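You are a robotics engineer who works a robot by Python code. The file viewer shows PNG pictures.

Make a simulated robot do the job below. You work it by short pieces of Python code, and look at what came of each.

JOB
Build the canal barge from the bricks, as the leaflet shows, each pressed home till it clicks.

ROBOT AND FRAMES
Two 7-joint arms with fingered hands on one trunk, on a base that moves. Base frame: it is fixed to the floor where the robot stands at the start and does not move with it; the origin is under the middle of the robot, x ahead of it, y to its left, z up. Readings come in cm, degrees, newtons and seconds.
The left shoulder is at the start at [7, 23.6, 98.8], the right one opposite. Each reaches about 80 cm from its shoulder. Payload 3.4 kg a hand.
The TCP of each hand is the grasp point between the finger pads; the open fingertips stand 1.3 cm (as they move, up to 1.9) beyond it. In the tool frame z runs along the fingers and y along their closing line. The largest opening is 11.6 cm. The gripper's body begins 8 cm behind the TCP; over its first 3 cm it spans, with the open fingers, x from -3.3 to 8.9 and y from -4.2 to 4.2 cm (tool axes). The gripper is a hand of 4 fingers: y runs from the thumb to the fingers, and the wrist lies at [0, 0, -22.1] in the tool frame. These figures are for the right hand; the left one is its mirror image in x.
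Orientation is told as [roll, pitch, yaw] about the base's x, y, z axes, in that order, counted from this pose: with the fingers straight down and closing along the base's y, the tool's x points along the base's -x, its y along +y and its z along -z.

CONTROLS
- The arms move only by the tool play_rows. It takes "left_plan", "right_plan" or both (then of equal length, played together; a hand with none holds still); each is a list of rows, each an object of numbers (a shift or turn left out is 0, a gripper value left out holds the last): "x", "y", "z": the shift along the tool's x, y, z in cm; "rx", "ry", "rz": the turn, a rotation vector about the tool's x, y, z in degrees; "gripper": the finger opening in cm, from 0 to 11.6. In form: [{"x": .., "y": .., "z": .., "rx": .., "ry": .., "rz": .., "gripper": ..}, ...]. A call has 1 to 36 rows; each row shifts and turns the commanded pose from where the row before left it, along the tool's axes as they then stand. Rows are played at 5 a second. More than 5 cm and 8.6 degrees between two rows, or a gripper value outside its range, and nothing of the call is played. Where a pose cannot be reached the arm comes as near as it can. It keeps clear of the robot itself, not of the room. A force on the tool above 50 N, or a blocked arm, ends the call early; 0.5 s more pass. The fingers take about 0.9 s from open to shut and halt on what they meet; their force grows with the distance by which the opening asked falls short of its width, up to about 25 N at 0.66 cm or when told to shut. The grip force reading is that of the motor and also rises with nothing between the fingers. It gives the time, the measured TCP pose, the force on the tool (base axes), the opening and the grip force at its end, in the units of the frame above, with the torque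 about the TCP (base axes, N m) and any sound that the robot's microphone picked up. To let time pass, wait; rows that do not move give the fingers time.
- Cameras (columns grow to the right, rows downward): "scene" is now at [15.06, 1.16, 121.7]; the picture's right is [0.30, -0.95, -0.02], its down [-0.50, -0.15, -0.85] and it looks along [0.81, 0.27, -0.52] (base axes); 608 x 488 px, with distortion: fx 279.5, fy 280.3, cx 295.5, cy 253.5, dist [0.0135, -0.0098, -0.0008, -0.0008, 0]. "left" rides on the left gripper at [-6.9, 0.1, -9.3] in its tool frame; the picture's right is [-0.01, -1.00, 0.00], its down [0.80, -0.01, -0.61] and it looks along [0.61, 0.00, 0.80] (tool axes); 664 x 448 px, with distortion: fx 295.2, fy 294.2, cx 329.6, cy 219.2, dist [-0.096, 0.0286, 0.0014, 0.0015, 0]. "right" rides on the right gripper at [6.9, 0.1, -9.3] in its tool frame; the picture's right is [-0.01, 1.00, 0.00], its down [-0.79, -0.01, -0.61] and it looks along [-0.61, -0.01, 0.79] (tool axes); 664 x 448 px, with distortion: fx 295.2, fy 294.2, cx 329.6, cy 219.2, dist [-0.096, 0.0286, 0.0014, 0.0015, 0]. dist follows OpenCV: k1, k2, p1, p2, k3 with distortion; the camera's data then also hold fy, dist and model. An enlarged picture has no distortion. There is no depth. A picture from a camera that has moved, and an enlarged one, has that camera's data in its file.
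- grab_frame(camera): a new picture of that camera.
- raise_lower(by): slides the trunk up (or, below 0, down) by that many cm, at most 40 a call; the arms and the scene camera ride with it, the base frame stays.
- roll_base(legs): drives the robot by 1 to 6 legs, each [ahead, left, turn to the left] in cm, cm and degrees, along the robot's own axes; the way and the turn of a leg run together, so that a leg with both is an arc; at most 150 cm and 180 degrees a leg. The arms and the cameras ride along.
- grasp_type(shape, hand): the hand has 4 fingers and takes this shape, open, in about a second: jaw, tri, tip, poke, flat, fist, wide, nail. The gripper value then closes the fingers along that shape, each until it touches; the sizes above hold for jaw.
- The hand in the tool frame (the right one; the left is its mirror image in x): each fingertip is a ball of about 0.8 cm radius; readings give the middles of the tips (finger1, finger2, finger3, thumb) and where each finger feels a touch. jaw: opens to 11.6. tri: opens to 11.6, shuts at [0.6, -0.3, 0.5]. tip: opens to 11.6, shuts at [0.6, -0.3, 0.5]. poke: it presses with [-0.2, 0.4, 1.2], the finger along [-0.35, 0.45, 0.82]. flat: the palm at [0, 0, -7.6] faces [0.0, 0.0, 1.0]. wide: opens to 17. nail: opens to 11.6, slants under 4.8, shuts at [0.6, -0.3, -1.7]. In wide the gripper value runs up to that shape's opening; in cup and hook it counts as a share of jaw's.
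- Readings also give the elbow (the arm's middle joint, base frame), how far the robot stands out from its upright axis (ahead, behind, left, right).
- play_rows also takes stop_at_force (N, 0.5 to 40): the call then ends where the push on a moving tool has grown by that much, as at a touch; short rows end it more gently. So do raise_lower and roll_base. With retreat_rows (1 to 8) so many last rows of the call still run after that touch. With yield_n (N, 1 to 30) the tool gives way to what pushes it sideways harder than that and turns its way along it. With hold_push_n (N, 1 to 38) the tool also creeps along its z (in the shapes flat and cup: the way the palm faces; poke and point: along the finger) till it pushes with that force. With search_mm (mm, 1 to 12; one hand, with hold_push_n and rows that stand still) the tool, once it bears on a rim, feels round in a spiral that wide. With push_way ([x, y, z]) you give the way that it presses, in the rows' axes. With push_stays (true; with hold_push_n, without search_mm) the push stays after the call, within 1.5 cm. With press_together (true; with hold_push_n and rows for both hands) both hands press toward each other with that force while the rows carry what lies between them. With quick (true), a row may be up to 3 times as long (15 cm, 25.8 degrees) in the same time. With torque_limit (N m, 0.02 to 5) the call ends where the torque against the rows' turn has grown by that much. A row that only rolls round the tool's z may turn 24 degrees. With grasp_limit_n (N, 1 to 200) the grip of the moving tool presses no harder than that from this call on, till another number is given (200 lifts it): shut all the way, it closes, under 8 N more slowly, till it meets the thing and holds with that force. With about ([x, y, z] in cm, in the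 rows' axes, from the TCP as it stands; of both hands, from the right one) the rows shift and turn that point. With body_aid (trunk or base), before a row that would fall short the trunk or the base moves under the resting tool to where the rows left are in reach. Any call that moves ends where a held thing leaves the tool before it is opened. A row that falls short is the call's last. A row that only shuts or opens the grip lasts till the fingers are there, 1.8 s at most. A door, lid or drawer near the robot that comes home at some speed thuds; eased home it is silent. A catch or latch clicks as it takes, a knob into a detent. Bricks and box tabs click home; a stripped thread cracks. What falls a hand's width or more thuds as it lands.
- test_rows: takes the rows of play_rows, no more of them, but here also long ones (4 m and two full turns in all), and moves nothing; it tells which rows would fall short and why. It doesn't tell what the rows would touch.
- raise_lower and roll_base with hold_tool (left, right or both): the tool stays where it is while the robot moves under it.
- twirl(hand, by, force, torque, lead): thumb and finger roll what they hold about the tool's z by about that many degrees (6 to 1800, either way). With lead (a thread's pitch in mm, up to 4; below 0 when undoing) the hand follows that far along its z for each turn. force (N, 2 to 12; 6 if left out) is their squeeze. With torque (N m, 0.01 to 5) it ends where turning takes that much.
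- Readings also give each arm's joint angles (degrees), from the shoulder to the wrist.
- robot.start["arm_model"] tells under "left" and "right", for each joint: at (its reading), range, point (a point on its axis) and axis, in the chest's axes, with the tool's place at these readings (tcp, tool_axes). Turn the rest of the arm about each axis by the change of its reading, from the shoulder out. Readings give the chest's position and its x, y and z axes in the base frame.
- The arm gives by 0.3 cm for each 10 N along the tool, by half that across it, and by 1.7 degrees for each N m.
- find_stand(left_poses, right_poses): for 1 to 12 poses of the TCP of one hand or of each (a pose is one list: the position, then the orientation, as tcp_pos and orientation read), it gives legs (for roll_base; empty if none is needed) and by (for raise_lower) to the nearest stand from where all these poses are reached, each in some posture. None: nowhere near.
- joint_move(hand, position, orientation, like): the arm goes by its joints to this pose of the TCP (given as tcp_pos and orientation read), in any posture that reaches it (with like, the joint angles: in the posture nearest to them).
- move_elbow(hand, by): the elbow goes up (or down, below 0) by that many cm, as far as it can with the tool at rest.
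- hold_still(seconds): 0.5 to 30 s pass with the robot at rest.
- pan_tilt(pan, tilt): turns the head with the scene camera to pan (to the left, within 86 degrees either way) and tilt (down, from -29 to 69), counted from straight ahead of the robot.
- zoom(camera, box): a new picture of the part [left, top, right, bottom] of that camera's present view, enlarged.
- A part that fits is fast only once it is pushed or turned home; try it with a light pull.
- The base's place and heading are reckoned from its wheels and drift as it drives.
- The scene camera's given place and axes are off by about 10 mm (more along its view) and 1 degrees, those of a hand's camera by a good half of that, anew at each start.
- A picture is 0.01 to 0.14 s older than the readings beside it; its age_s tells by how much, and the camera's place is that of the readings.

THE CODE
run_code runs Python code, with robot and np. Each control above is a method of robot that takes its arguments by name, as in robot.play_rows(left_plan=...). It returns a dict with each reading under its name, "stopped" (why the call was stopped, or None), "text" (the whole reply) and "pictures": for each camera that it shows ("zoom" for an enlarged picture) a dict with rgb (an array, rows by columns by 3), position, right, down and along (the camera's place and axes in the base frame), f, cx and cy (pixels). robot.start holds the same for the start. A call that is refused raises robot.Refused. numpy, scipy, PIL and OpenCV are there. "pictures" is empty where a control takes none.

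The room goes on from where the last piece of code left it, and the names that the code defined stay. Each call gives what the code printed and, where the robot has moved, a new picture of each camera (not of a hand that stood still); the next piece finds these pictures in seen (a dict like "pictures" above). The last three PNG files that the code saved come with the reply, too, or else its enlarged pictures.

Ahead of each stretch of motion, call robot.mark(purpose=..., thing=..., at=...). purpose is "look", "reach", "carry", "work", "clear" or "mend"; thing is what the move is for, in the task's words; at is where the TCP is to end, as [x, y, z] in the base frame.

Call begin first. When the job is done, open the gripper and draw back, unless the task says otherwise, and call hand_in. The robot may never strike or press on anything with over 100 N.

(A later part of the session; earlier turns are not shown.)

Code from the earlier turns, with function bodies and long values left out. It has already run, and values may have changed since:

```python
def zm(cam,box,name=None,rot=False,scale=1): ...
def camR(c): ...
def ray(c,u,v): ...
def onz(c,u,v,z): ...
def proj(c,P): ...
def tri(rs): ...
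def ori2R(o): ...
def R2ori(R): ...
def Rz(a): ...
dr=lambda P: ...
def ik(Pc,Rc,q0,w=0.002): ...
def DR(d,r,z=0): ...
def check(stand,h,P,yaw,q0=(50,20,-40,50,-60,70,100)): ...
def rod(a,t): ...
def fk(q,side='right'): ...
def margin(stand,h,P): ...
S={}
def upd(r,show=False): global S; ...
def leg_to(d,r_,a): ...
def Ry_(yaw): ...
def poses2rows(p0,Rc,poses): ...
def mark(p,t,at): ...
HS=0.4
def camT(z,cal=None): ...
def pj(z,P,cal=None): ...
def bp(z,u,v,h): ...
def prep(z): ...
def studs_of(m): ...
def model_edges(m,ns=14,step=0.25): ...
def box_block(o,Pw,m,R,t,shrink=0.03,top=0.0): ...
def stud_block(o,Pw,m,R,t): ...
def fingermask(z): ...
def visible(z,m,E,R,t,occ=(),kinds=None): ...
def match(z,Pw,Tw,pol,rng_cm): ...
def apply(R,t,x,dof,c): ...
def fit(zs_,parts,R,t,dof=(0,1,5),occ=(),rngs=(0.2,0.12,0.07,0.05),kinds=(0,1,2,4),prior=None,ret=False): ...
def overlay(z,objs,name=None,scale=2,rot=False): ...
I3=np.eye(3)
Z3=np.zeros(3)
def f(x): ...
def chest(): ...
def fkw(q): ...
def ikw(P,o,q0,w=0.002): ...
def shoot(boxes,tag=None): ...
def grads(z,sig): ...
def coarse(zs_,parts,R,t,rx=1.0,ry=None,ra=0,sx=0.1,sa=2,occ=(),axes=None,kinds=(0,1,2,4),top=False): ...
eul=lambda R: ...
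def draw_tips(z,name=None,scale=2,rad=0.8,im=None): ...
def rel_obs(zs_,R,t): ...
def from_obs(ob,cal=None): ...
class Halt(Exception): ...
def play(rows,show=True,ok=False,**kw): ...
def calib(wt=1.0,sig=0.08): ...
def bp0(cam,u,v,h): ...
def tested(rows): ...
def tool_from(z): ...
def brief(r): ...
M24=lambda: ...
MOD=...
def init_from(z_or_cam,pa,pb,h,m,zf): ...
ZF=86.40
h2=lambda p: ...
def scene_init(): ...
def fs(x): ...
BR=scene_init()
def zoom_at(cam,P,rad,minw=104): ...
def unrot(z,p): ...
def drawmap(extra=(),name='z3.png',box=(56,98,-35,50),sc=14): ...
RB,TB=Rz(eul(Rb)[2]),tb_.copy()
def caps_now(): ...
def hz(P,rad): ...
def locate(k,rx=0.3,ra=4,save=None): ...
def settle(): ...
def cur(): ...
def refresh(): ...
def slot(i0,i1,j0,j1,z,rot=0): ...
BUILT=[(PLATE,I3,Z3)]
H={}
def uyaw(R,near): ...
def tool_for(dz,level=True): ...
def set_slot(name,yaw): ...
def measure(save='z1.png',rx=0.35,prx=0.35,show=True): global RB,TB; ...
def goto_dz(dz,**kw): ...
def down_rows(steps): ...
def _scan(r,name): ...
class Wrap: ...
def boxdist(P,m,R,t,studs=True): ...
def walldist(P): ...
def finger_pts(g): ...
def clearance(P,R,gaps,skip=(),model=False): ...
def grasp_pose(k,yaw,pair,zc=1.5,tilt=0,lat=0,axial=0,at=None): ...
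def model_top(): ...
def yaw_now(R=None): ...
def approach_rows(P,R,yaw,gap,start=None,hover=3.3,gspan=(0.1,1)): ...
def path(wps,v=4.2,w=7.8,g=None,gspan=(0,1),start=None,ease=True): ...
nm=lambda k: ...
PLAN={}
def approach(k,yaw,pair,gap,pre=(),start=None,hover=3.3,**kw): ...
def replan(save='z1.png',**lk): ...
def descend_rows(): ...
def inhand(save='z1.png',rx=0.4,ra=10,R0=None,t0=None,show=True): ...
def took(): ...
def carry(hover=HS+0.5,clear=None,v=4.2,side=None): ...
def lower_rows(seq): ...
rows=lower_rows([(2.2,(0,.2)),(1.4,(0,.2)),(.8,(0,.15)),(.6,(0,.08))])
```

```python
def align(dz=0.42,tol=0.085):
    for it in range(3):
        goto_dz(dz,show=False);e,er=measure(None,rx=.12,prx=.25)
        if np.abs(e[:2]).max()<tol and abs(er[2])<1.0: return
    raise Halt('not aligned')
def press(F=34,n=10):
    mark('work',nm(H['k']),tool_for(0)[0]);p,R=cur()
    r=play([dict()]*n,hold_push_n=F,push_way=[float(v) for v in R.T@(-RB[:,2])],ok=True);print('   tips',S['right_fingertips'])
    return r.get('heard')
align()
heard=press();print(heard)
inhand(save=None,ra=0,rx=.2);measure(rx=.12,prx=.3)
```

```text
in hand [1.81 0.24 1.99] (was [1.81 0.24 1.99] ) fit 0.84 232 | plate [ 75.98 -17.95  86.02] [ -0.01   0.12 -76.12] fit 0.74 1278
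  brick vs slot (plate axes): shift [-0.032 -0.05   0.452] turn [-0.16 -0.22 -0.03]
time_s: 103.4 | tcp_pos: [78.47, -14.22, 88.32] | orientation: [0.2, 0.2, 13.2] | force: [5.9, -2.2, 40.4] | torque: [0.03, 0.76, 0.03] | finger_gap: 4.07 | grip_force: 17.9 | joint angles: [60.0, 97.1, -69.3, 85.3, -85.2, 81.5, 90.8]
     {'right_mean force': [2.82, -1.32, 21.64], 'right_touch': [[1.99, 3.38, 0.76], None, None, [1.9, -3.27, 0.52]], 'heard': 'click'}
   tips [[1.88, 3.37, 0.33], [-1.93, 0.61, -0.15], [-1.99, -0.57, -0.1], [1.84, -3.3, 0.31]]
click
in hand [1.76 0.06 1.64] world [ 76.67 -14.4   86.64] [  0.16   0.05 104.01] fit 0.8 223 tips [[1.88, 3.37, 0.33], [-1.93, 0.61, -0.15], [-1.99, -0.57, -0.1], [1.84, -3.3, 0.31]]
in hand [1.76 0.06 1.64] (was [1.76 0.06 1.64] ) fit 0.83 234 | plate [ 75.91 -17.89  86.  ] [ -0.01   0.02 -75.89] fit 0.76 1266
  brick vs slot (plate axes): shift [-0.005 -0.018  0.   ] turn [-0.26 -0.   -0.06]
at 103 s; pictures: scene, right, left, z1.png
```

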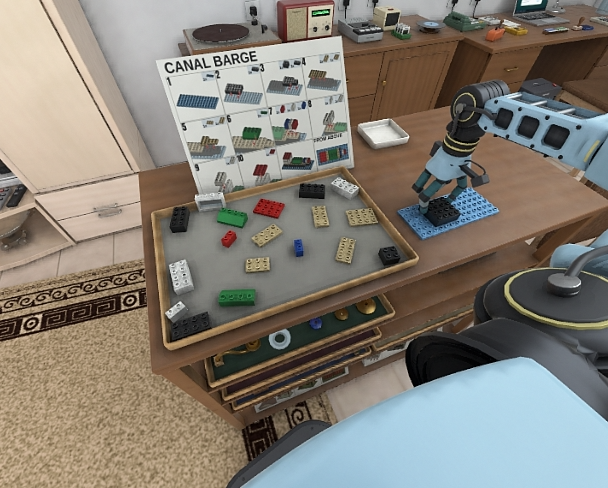

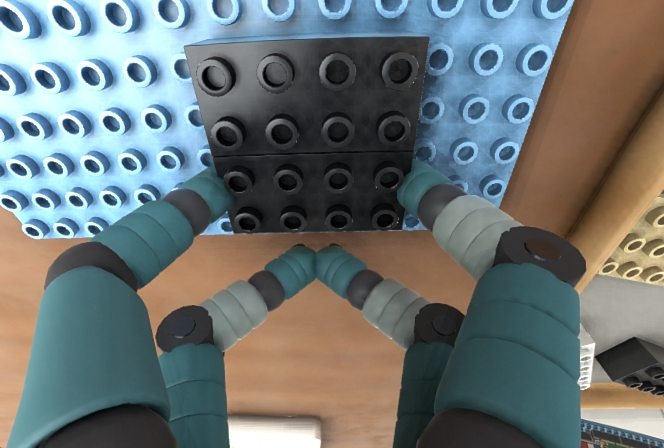

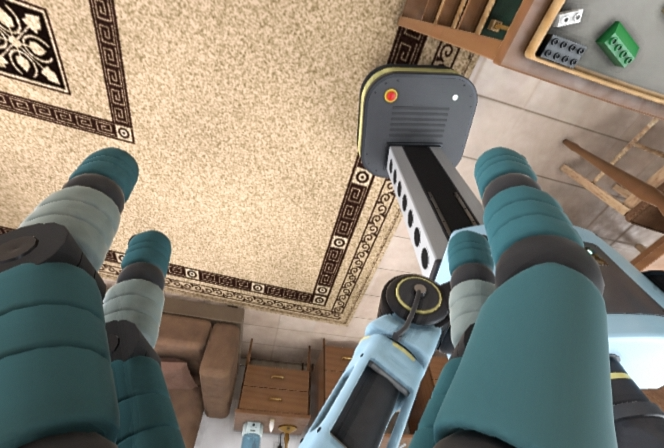

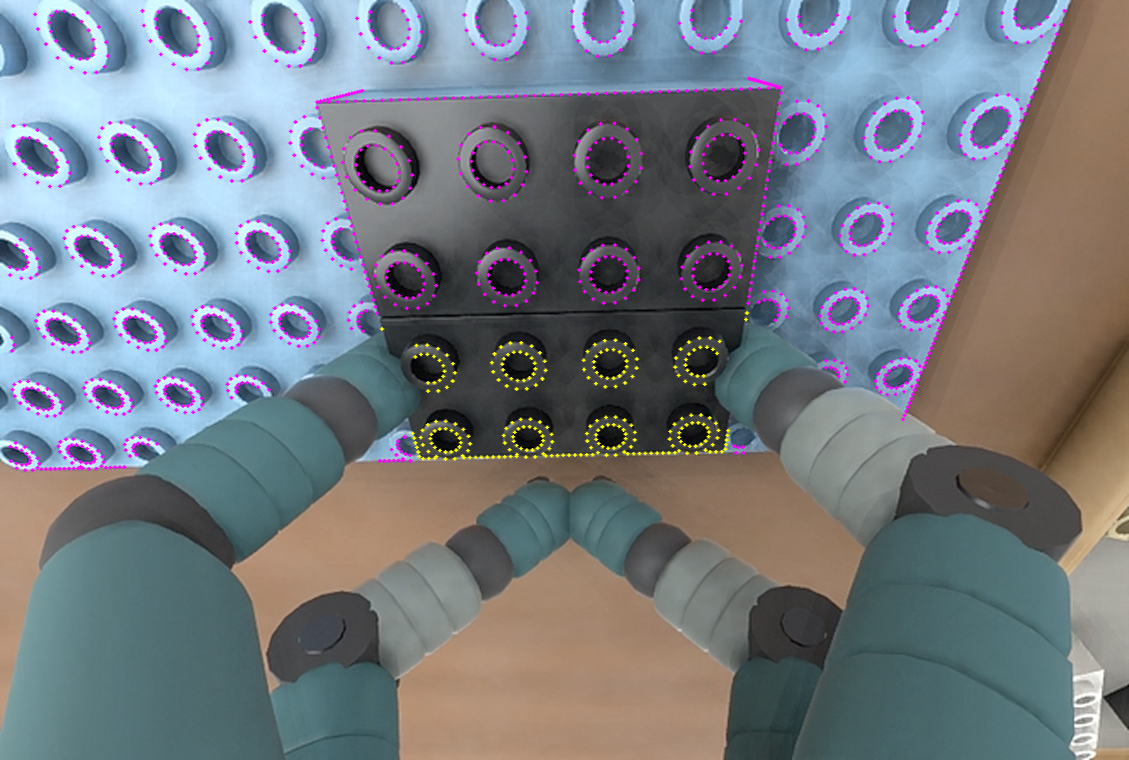

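```python
def release_rows(gap,up=2.6):
    """unload, open, rise; returns rows and the pose where they end"""
    p,R=cur();F=max(0,S['right_contact_force'][2]);u=F*0.036;BUILT.append((MOD[H['k']],)+H['slot']);print('built',H['name'],len(BUILT)-1)
    mark('clear',nm(H['k']),p+[0,0,up])
    rows=(down_rows([-u*.6,-u*.4]) if u>.15 else [])+[dict(gripper=gap)]+down_rows([-up*.4,-up*.6])
    play(rows);H.clear()
release_rows(7.4)
approach('k5',166.8,1,7.4)
replan()
```

```text
built B 2
time_s: 105.7 | tcp_pos: [78.44, -14.46, 90.41] | orientation: [0.1, -0.2, 13.4] | force: [-0.3, -0.7, -0.3] | torque: [0.0, -0.02, 0.01] | finger_gap: 7.29 | grip_force: 0.1 | joint angles: [60.9, 99.2, -66.2, 87.6, -85.3, 84.9, 91.4]
time_s: 111.4 | tcp_pos: [85.34, 13.74, 91.69] | orientation: [0.0, 0.2, 167.2] | force: [-0.1, -0.4, -1.6] | torque: [0.0, 0.01, 0.0] | finger_gap: 7.46 | grip_force: 0.1 | joint angles: [71.8, 55.0, -62.3, 78.3, -103.2, 99.9, -32.1]
located k5 [87.225 13.117 86.4  ] -103.41 moved [0.06 0.04 0.  ] 0.89 0.75 265
clearance {'k5': 0.53, 'tb': 0.85, 'w2': 1.07, 'r34': 1.52}
at 111 s; pictures: scene, right, left, z1.png
```

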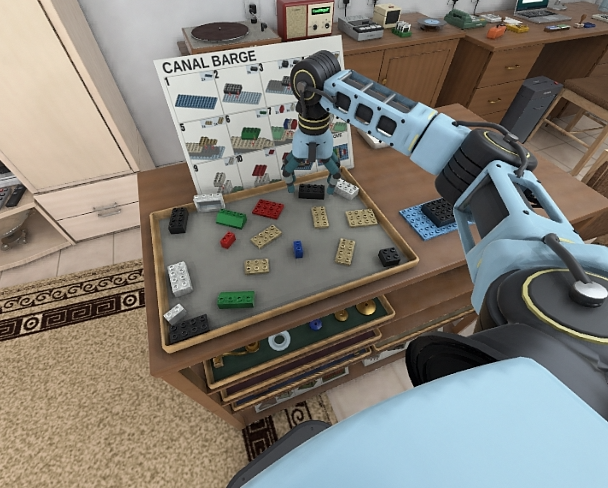

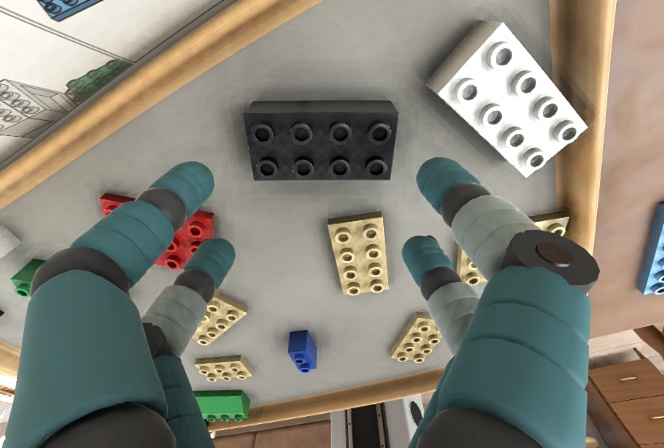

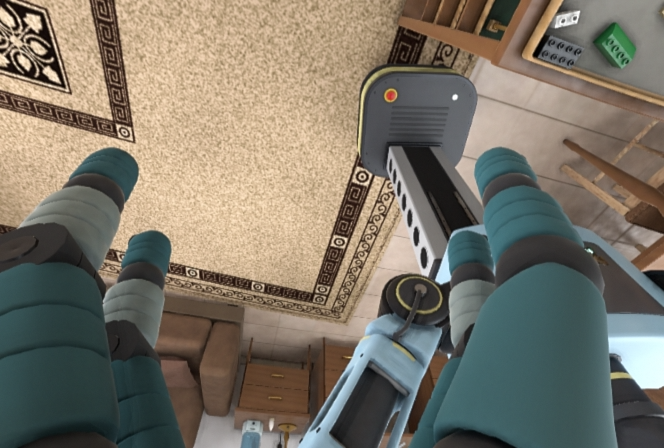

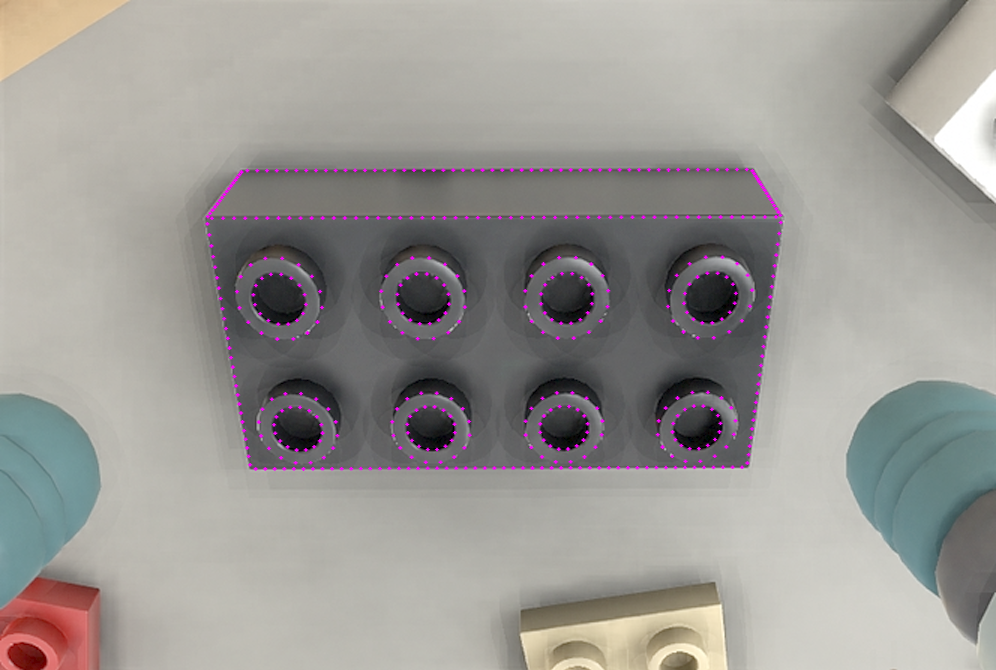

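```python
def grab(F=18,ra=4,save=None):
    play(descend_rows()+[dict(gripper=0)],grasp_limit_n=F);took();inhand(save=save,ra=ra)
grab()
set_slot('C',103);print(H['yaw'])
carry(hover=2.5,side=(-.15,0,0))
inhand(save=None,ra=2);measure()
```

```text
time_s: 114.0 | tcp_pos: [85.24, 13.64, 88.62] | orientation: [-0.2, 0.3, 166.5] | force: [-0.5, 0.4, 3.9] | torque: [-0.03, -0.04, -0.02] | finger_gap: 4.99 | grip_force: 0.1 | joint angles: [68.6, 55.4, -63.0, 78.2, -103.8, 95.8, -31.7]
in hand [2.04 0.1  2.17] world [87.31 12.87 86.48] [   0.29    0.22 -103.54] fit 0.84 240 tips [[1.85, 3.8, 0.46], [-1.9, 2.77, 0.51], [-1.94, -2.8, 0.52], [1.93, -3.5, 0.5]]
104.04875032472455
time_s: 117.2 | tcp_pos: [73.41, -8.02, 91.31] | orientation: [0.5, 0.1, 103.9] | force: [0.0, -0.1, -0.3] | torque: [0.02, -0.01, 0.01] | finger_gap: 0.09 | grip_force: 0.1 | joint angles: [61.1, 105.4, -66.3, 107.9, -84.2, 83.9, 15.3]
in hand [2.47 0.04 2.46] world [ 73.98 -10.3   88.78] [   3.89   -2.5  -167.95] fit 0.16 30 tips [[1.92, 1.22, 0.54], [-1.9, 0.66, 0.5], [-1.93, -0.63, 0.66], [1.87, -1.03, 0.51]]
Traceback (most recent call last):
  File "code62", line 7, in <module>
    inhand(save=None,ra=2);measure()
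    ~~~~~~^^^^^^^^^^^^^^^^
  File "code57", line 18, in inhand
    if i1['inl']<.45: raise Halt('poor fit')
                      ^^^^^^^^^^^^^^^^^^^^^^
Halt: poor fit
at 117 s; pictures: scene, right, 297_zoom.png, 303_zoom.png
```

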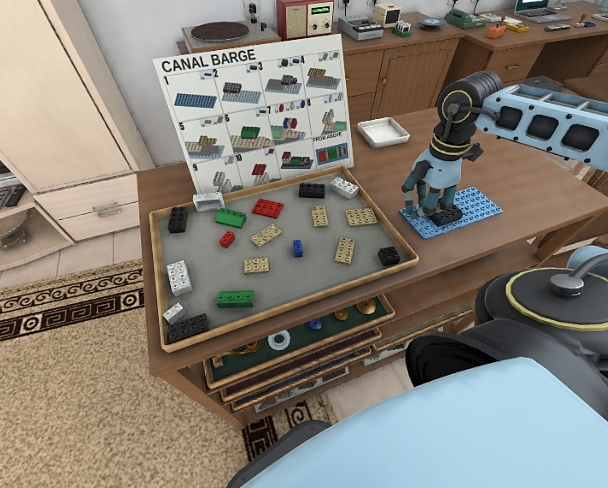

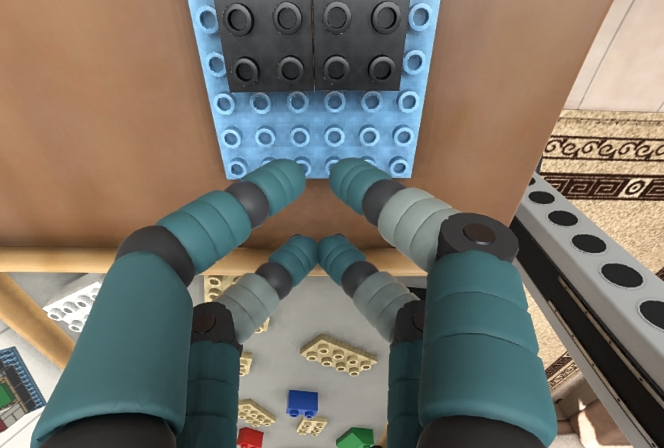

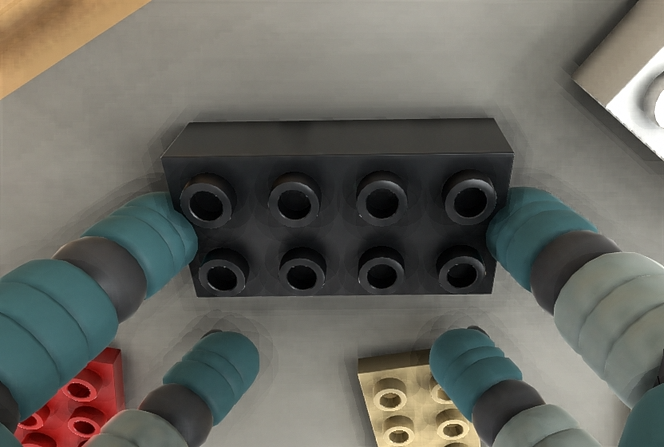

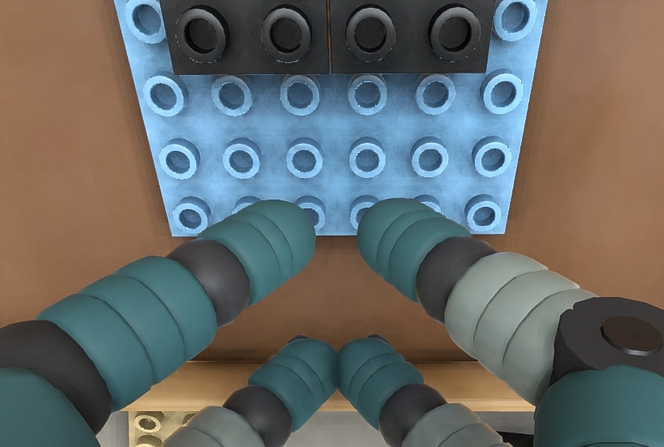

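```python
H.clear();BR['k5']=(Rz(-103.5),np.array([87.31,12.87,ZF]))
def locate_scene(k,rx=0.8,ra=10):
    R,c=BR[k];P_=[(MOD[k],I3,Z3)];oc=[(MOD[j],)+BR[j] for j in BR if j!=k and np.linalg.norm(BR[j][1]-c)<9]
    z=zoom_at('scene',c,5);R,c2,s_=coarse([z],P_,R,c,rx,ra=ra,occ=oc)
    R,c2,info=fit([z],P_,R,c2,dof=(0,1,5),occ=oc,rngs=(0.15,0.1));print('scene',k,c2,round(eul(R)[2],1),(c2-c).round(2),s_,info['inl']);return R,c2
settle();BR['k5']=locate_scene('k5');locate_scene('tb',.4,4)
mark('mend','black 2x4 brick',BR['k5'][1]+[0,0,2])
upd(robot.grasp_type(shape='jaw',hand='right'),True)
_mark=mark
PLAN.clear();y=eul(BR['k5'][0])[2]+270
PLAN.update(k='k5',dyaw=270,yaw=y,pair=1,gap=7.4,kw=dict(zc=1.35))
P,R=grasp_pose('k5',y,1,zc=1.35);play(tested(approach_rows(P,R,y,7.4)))
replan()
```

```text
scene k5 [87.165 12.926 86.4  ] -103.3 [-0.15  0.06  0.  ] 0.69 0.52
scene tb [78.777 12.642 86.4  ] 176.7 [-0.02  0.    0.  ] 0.91 0.87
time_s: 118.1 | tcp_pos: [73.4, -8.03, 91.28] | orientation: [0.5, 0.1, 103.9] | force: [0.1, -0.2, 0.7] | torque: [-0.01, -0.04, 0.02] | finger_gap: 11.49 | grip_force: 0.1 | joint angles: [61.1, 105.4, -66.4, 107.9, -84.2, 83.9, 15.3]
time_s: 120.7 | tcp_pos: [85.47, 13.35, 91.68] | orientation: [0.1, -0.2, 166.8] | force: [0.3, -0.8, -0.2] | torque: [0.02, -0.01, 0.01] | finger_gap: 7.33 | grip_force: 0.0 | joint angles: [72.1, 54.9, -62.1, 77.6, -102.9, 100.4, -32.2]
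located k5 [87.325 12.886 86.4  ] -103.47 moved [ 0.16 -0.04  0.  ] 0.87 0.9 282
clearance {'k5': 0.53, 'w2': 0.8, 'tb': 1.0, 'r34': 1.71}
at 121 s; pictures: scene, right, z1.png
```

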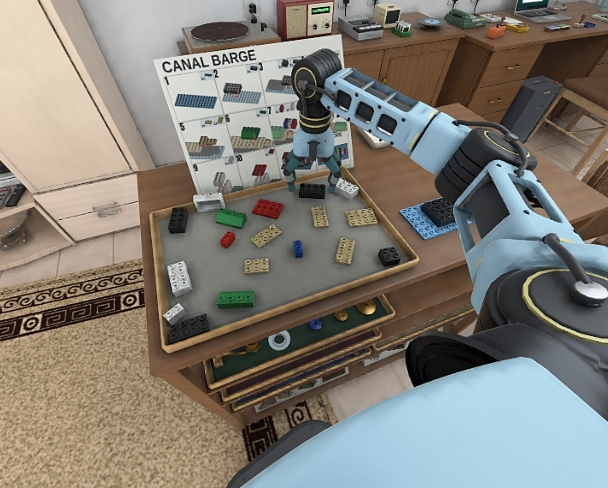

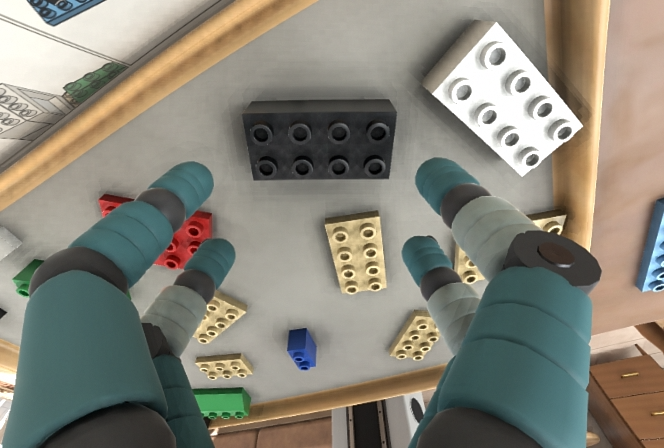

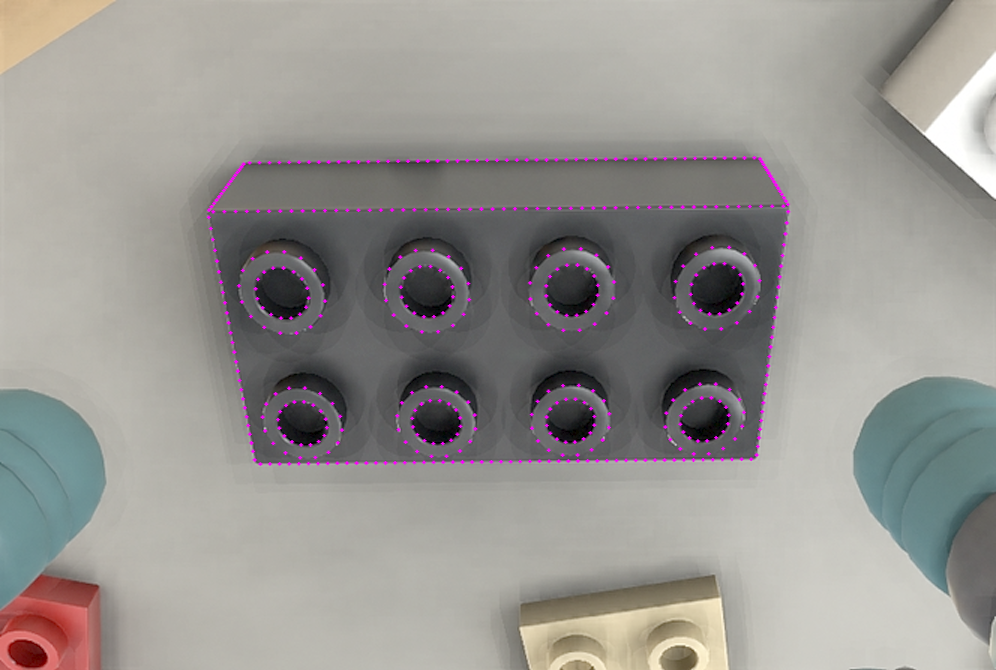

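```python
play(descend_rows()+[dict(gripper=0)],grasp_limit_n=7);took();inhand(save='z1.png',ra=4);print(cur()[0]-PLAN['P'])
```

```text
time_s: 123.1 | tcp_pos: [85.46, 13.22, 88.41] | orientation: [0.1, 0.0, 166.6] | force: [-0.7, 1.1, 2.2] | torque: [-0.03, 0.0, 0.04] | finger_gap: 5.11 | grip_force: 0.1 | joint angles: [68.5, 55.5, -63.0, 77.7, -103.8, 95.8, -32.7]
in hand [1.88 0.12 1.9 ] world [87.16 12.76 86.41] [   0.33    0.07 -103.44] fit 0.82 241 tips [[1.92, 3.8, 0.49], [-1.94, 2.98, 0.47], [-1.84, -3.0, 0.53], [1.89, -3.52, 0.48]]
[-0.126 -0.019  0.078]
at 123 s; pictures: scene, right, z1.png
```

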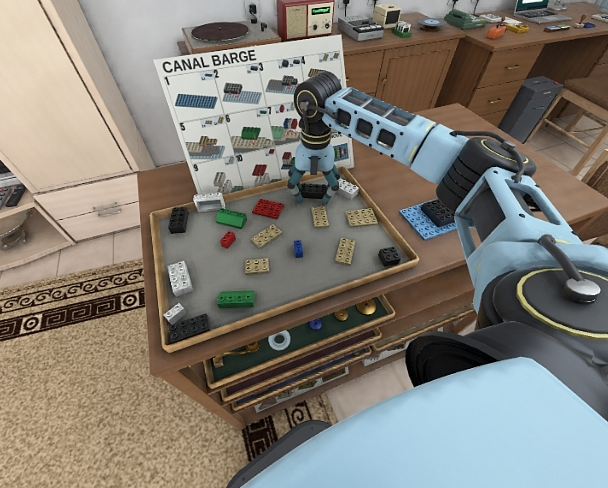

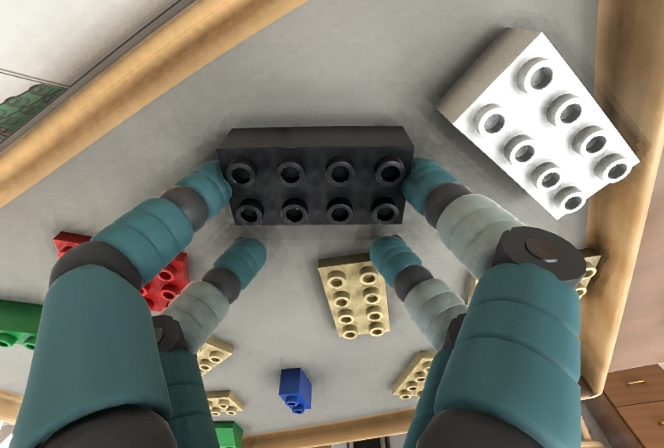

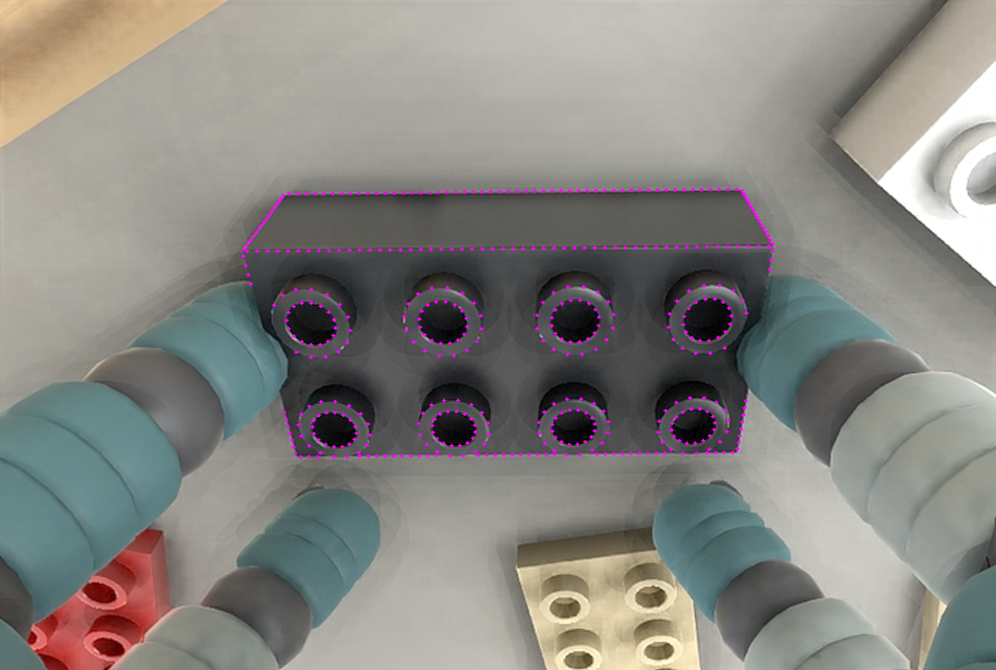

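```python
for i in range(2):
    play([dict(gripper=0),dict()],grasp_limit_n=7);print(S['right_fingertips'])
inhand(save='z1.png',ra=2)
```

```text
time_s: 124.2 | tcp_pos: [85.42, 13.08, 88.16] | orientation: [0.1, -0.1, 166.7] | force: [-0.4, 1.9, 0.9] | torque: [-0.01, -0.03, -0.02] | finger_gap: 4.43 | grip_force: 0.2 | joint angles: [68.4, 55.5, -63.0, 77.6, -103.7, 95.8, -32.7]
     {'right_mean force': [-0.23, 0.42, 2.27]}
[[1.9, 3.97, 0.33], [-1.86, 1.61, 0.46], [-1.92, -1.55, 0.51], [1.87, -3.69, 0.53]]
time_s: 125.2 | tcp_pos: [85.39, 13.12, 88.36] | orientation: [0.1, 0.0, 166.7] | force: [0.8, 1.2, 2.8] | torque: [0.01, -0.03, -0.01] | finger_gap: 3.37 | grip_force: 0.1 | joint angles: [68.5, 55.5, -63.0, 77.6, -103.7, 95.8, -32.7]
     {'right_mean force': [0.1, 0.67, 1.72]}
[[1.88, 3.87, 0.51], [-1.97, 0.67, 0.63], [-1.91, -0.74, 0.59], [1.91, -3.52, 0.52]]
in hand [1.88 0.17 1.88] world [87.14 12.7  86.43] [   0.21    0.05 -103.4 ] fit 0.82 244 tips [[1.88, 3.87, 0.51], [-1.97, 0.67, 0.63], [-1.91, -0.74, 0.59], [1.91, -3.52, 0.52]]
at 125 s; pictures: scene, right, z1.png
```

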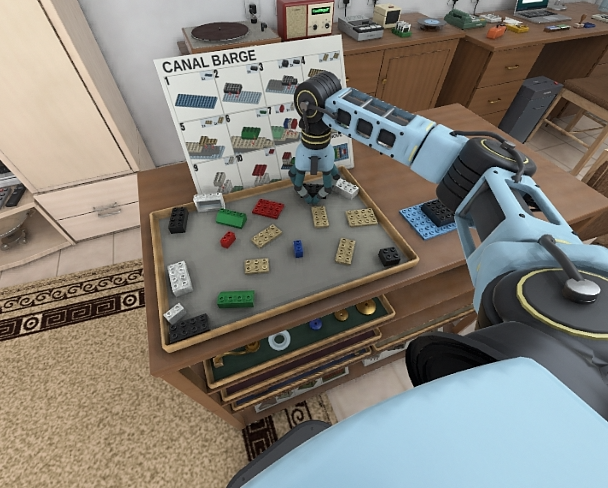

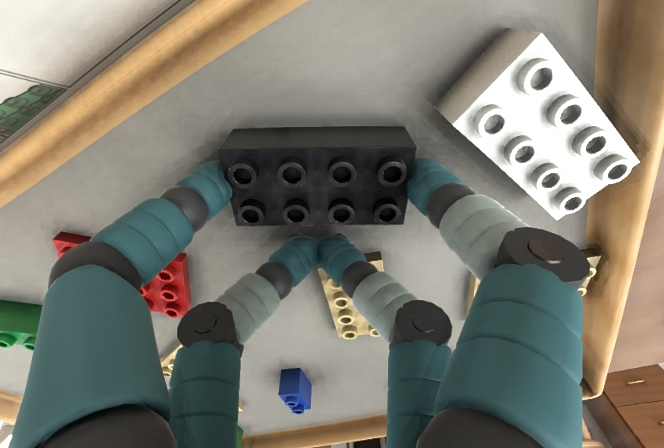

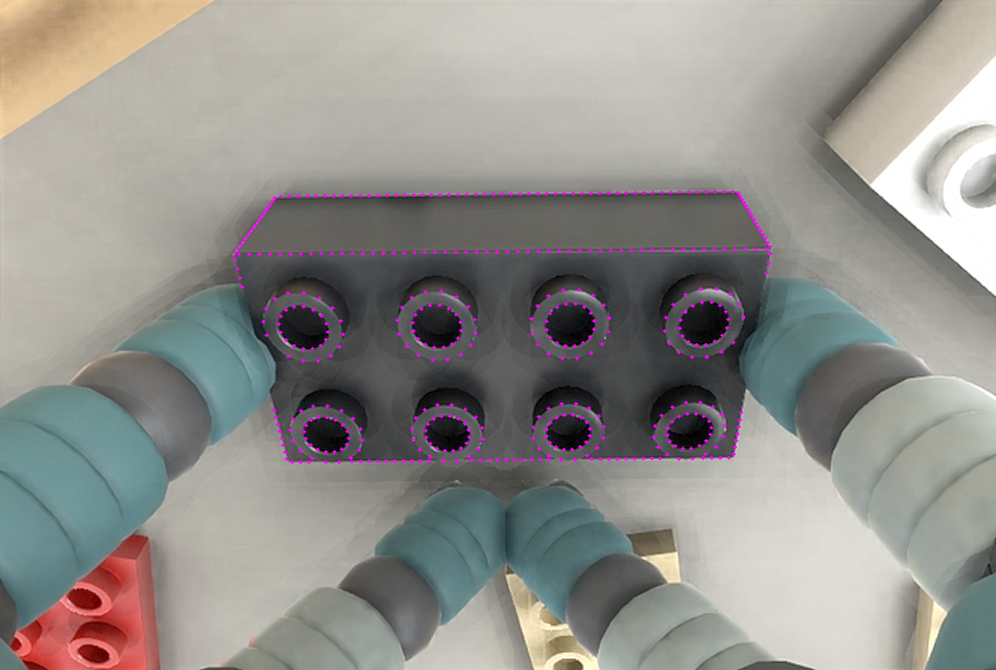

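```python
play([dict(gripper=0),dict(z=-0.15),dict(z=-0.15),dict(),dict()],grasp_limit_n=18)
inhand(save='z1.png',ra=2)
```

```text
time_s: 126.4 | tcp_pos: [85.51, 13.15, 88.42] | orientation: [0.1, -0.1, 166.7] | force: [0.1, 0.3, 1.0] | torque: [0.01, 0.0, -0.03] | finger_gap: 3.03 | grip_force: 18.1 | joint angles: [68.6, 55.5, -63.0, 77.7, -103.6, 96.2, -32.6]
     {'right_mean force': [-0.25, -0.34, 0.07], 'right_touch': [[1.94, 3.37, 0.37], None, None, [1.92, -2.89, 0.35]]}
in hand [1.89 0.25 1.85] world [87.16 12.53 86.58] [   0.19    0.28 -103.31] fit 0.83 239 tips [[1.91, 3.58, 0.42], [-1.93, 0.19, 0.4], [-1.86, -0.42, 0.52], [1.89, -3.07, 0.36]]
at 126 s; pictures: scene, right, z1.png
```

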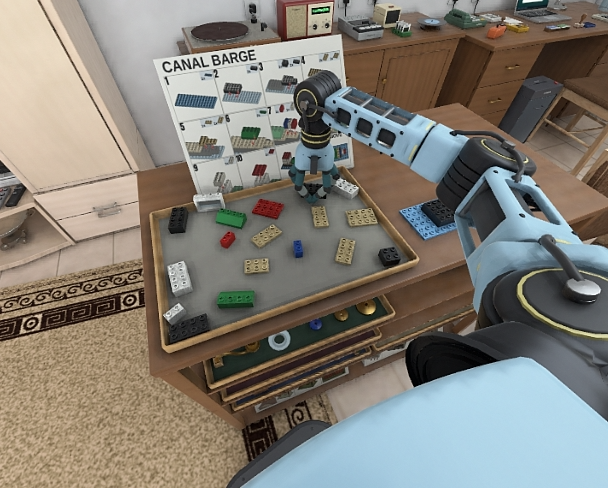

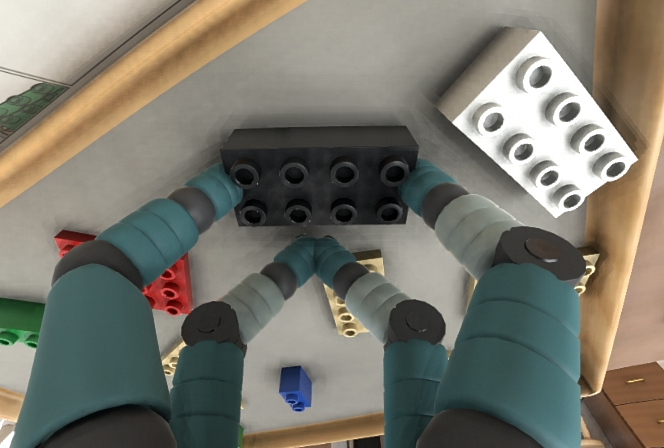

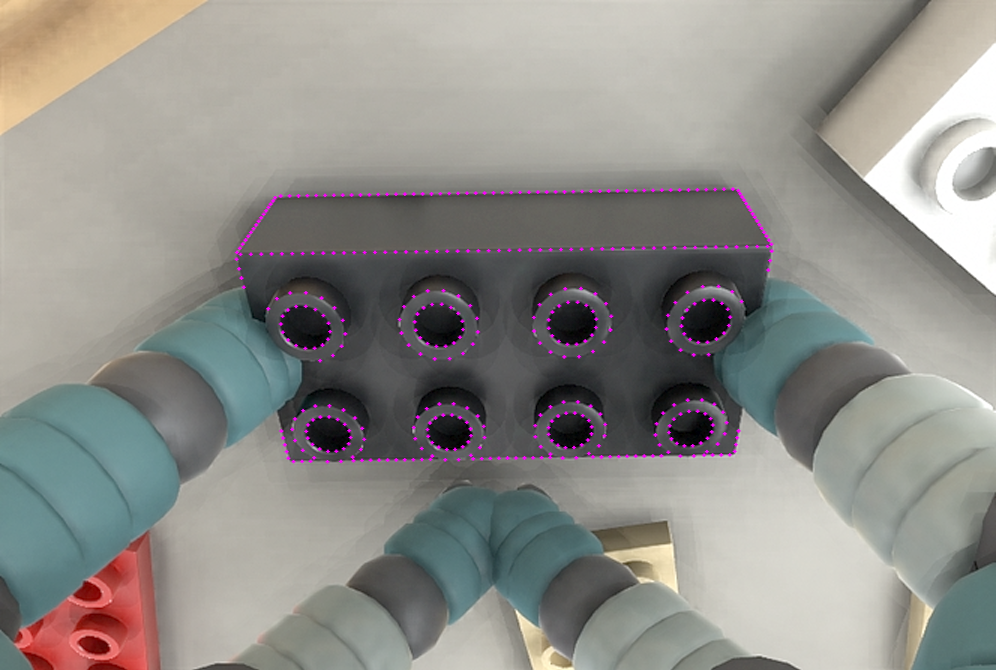

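```python
set_slot('C',103);print(H['yaw'])
carry(hover=2.5,side=(-.2,0,0))
inhand(save=None,ra=2);measure()
```

```text
104.10015426882092
time_s: 129.4 | tcp_pos: [73.69, -8.18, 90.86] | orientation: [-0.1, -0.7, 104.1] | force: [0.6, -0.1, -0.6] | torque: [0.01, 0.02, 0.03] | finger_gap: 3.03 | grip_force: 17.8 | joint angles: [59.1, 105.8, -65.1, 107.1, -83.2, 82.5, 14.1]
     {'right_touch': [[1.89, 3.33, 0.41], None, None, [1.96, -2.88, 0.4]]}
in hand [1.9  0.25 1.86] world [ 73.81 -10.1   89.13] [  -0.6     0.36 -165.8 ] fit 0.87 245 tips [[1.91, 3.58, 0.42], [-1.93, 0.19, 0.4], [-1.86, -0.42, 0.52], [1.89, -3.07, 0.36]]
in hand [1.91 0.25 1.85] (was [1.9  0.25 1.86] ) fit 0.85 239 | plate [ 75.69 -17.8   86.16] [  0.26  -1.54 -76.57] fit 0.15 110
  brick vs slot (plate axes): shift [ 0.165 -0.025  2.558] turn [-0.03  2.04  0.81]
Traceback (most recent call last):
  File "code67", line 4, in <module>
    inhand(save=None,ra=2);measure()
                           ~~~~~~~^^
  File "code47", line 58, in measure
    if i1['inl']<0.4 or i2['inl']<0.4: raise Halt('poor fit')
                                       ^^^^^^^^^^^^^^^^^^^^^^
Halt: poor fit
at 129 s; pictures: scene, right, z1.png
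```

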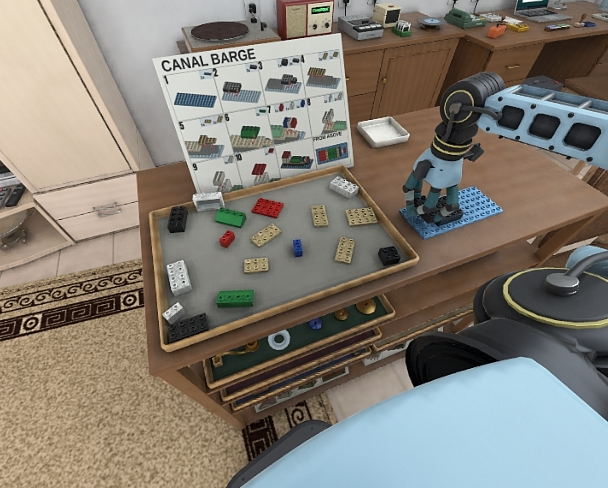

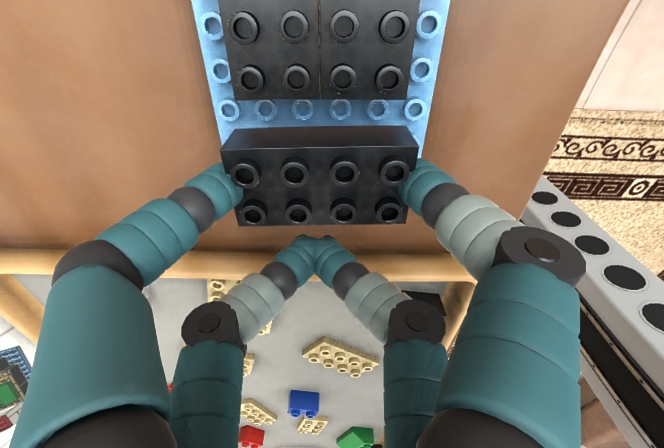

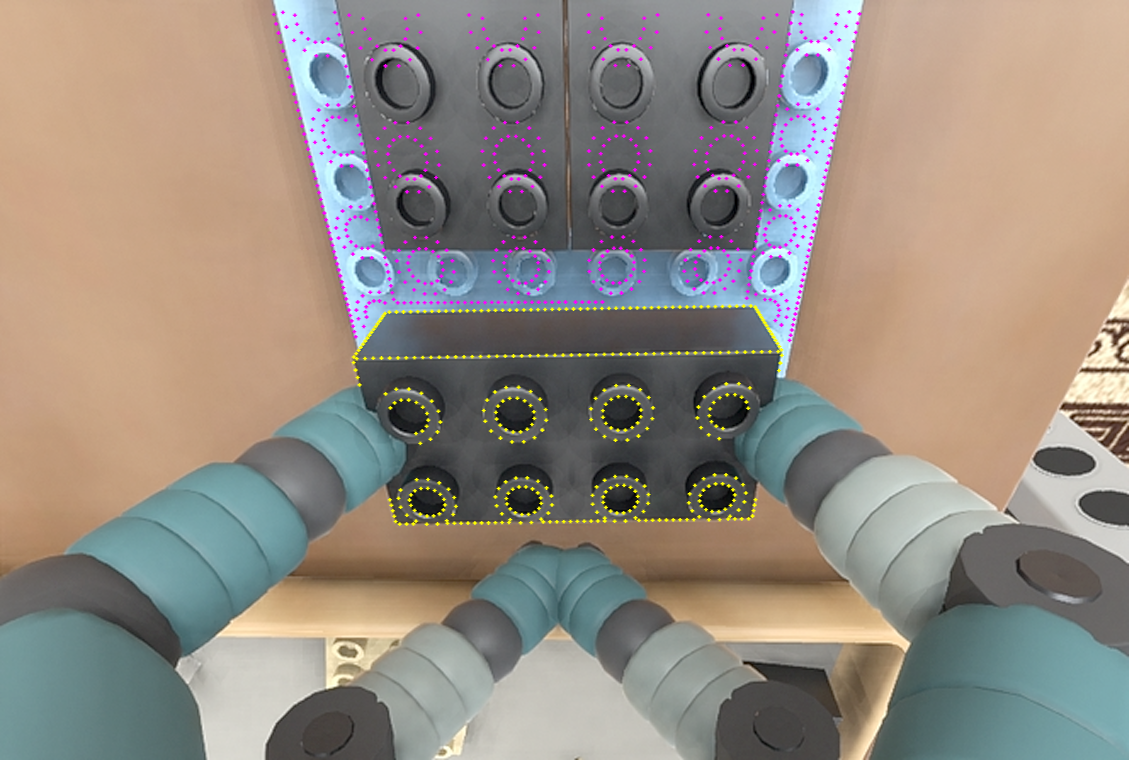

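```python
def relocate(rx=1.3,cam='right',save=None):
    global RB,TB
    oc=[]
    if H: p,R=cur();oc=[(MOD[H['k']],R@H['R'],p+R@H['t'])]
    z=zoom_at('scene',TB+[0,0,1],13) if cam=='scene' else hz(TB+RB@H['slot'][1],8.0)
    R0_=Rz(eul(RB)[2]);Rm,tm,s2=coarse([z],BUILT,R0_,np.r_[TB[:2],85.98],rx,ra=2,sa=1,sx=0.08,occ=oc)
    Rm,tm,i2=fit([z],BUILT,Rm,tm,dof=(0,1,5) if cam=='scene' else range(6),occ=oc,rngs=(0.15,0.1,0.07),kinds=(0,1))
    print('plate by',cam,tm.round(2),eul(Rm),'moved',(tm-TB).round(2),s2,i2['inl'],i2['n'])
    if save: overlay(z,[(mm,Rm@Rl_,tm+Rm@tl_) for mm,Rl_,tl_ in BUILT],save,scale=1.7)
    if i2['inl']>.35: RB,TB=Rm,tm
relocate(cam='scene');relocate(.5);measure()
```

```text
plate by scene [ 76.07 -18.59  85.98] [  0.     0.   -76.41] moved [ 0.17 -0.7  -0.02] 0.66 0.44 1157
plate by right [ 75.85 -18.62  86.01] [ -0.05   0.3  -76.59] moved [-0.22 -0.03  0.03] 0.68 0.66 363
in hand [1.9  0.25 1.86] (was [1.9  0.25 1.86] ) fit 0.87 246 | plate [ 75.85 -18.62  86.01] [ -0.     0.27 -76.6 ] fit 0.7 574
  brick vs slot (plate axes): shift [-0.771 -0.011  2.442] turn [0.28 0.33 0.79]
at 129 s; pictures: z1.png
```

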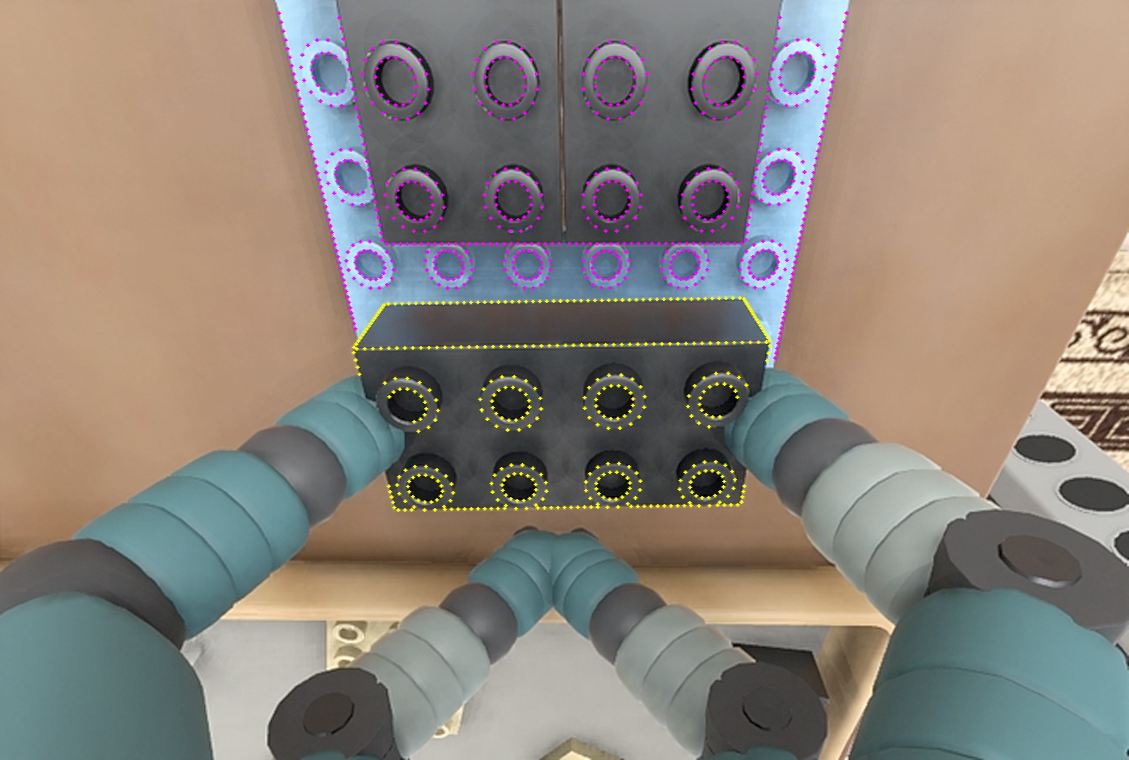

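```python
def set_down(side=(0,0),dz=0.45,tol=0.085,seq=(2.1,1.3,.75)):
    s_=np.array(side,float);e0=(RB.T@(cur()[0]+cur()[1]@H['t']-TB)-H['slot'][1])[2]
    sq=[(h,s_*(1 if h>1 else .6)) for h in seq if h<e0-.15]+[(dz,s_*.1)]
    play(lower_rows(sq),show=False)
    e,er=measure(None,rx=.15,prx=.3)
    if np.abs(e[:2]).max()>tol or abs(er[2])>1.0: align(dz,tol)
def finish(F=32,n=10):
    heard=press(F,n)
    inhand(save=None,ra=0,rx=.25);e,er=measure(rx=.12,prx=.4);print('HEARD',heard);return heard
set_down((-.2,0));finish()
```

```text
in hand [1.92 0.26 1.84] (was [1.9  0.25 1.86] ) fit 0.85 239 | plate [ 76.05 -18.61  86.06] [ -0.05  -0.02 -76.48] fit 0.71 506
  brick vs slot (plate axes): shift [ 0.02  -0.003  0.385] turn [-0.25 -0.4  -0.02]
time_s: 132.9 | tcp_pos: [73.9, -8.71, 88.04] | orientation: [-0.1, 1.4, 103.3] | force: [1.7, -2.0, 34.6] | torque: [-0.65, 0.02, 0.11] | finger_gap: 3.0 | grip_force: 17.3 | joint angles: [56.0, 104.1, -67.8, 105.6, -86.5, 77.8, 15.1]
     {'right_mean force': [0.84, -0.81, 20.08], 'right_touch': [[1.84, 3.59, 0.64], None, None, [1.87, -3.1, 0.53]]}
   tips [[1.86, 3.48, 0.35], [-1.93, 0.19, 0.4], [-1.86, -0.42, 0.52], [1.93, -3.14, 0.32]]
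in hand [1.96 0.23 1.41] world [ 74.07 -10.76  86.66] [   1.99   -0.07 -166.63] fit 0.77 221 tips [[1.86, 3.48, 0.35], [-1.93, 0.19, 0.4], [-1.86, -0.42, 0.52], [1.93, -3.14, 0.32]]
in hand [1.95 0.24 1.41] (was [1.96 0.23 1.41] ) fit 0.82 237 | plate [ 75.91 -18.52  85.97] [  0.02   0.05 -76.66] fit 0.71 471
  brick vs slot (plate axes): shift [ 0.013 -0.002  0.047] turn [-0.12 -1.91  0.03]
HEARD None
at 133 s; pictures: scene, right, left, z1.png
```

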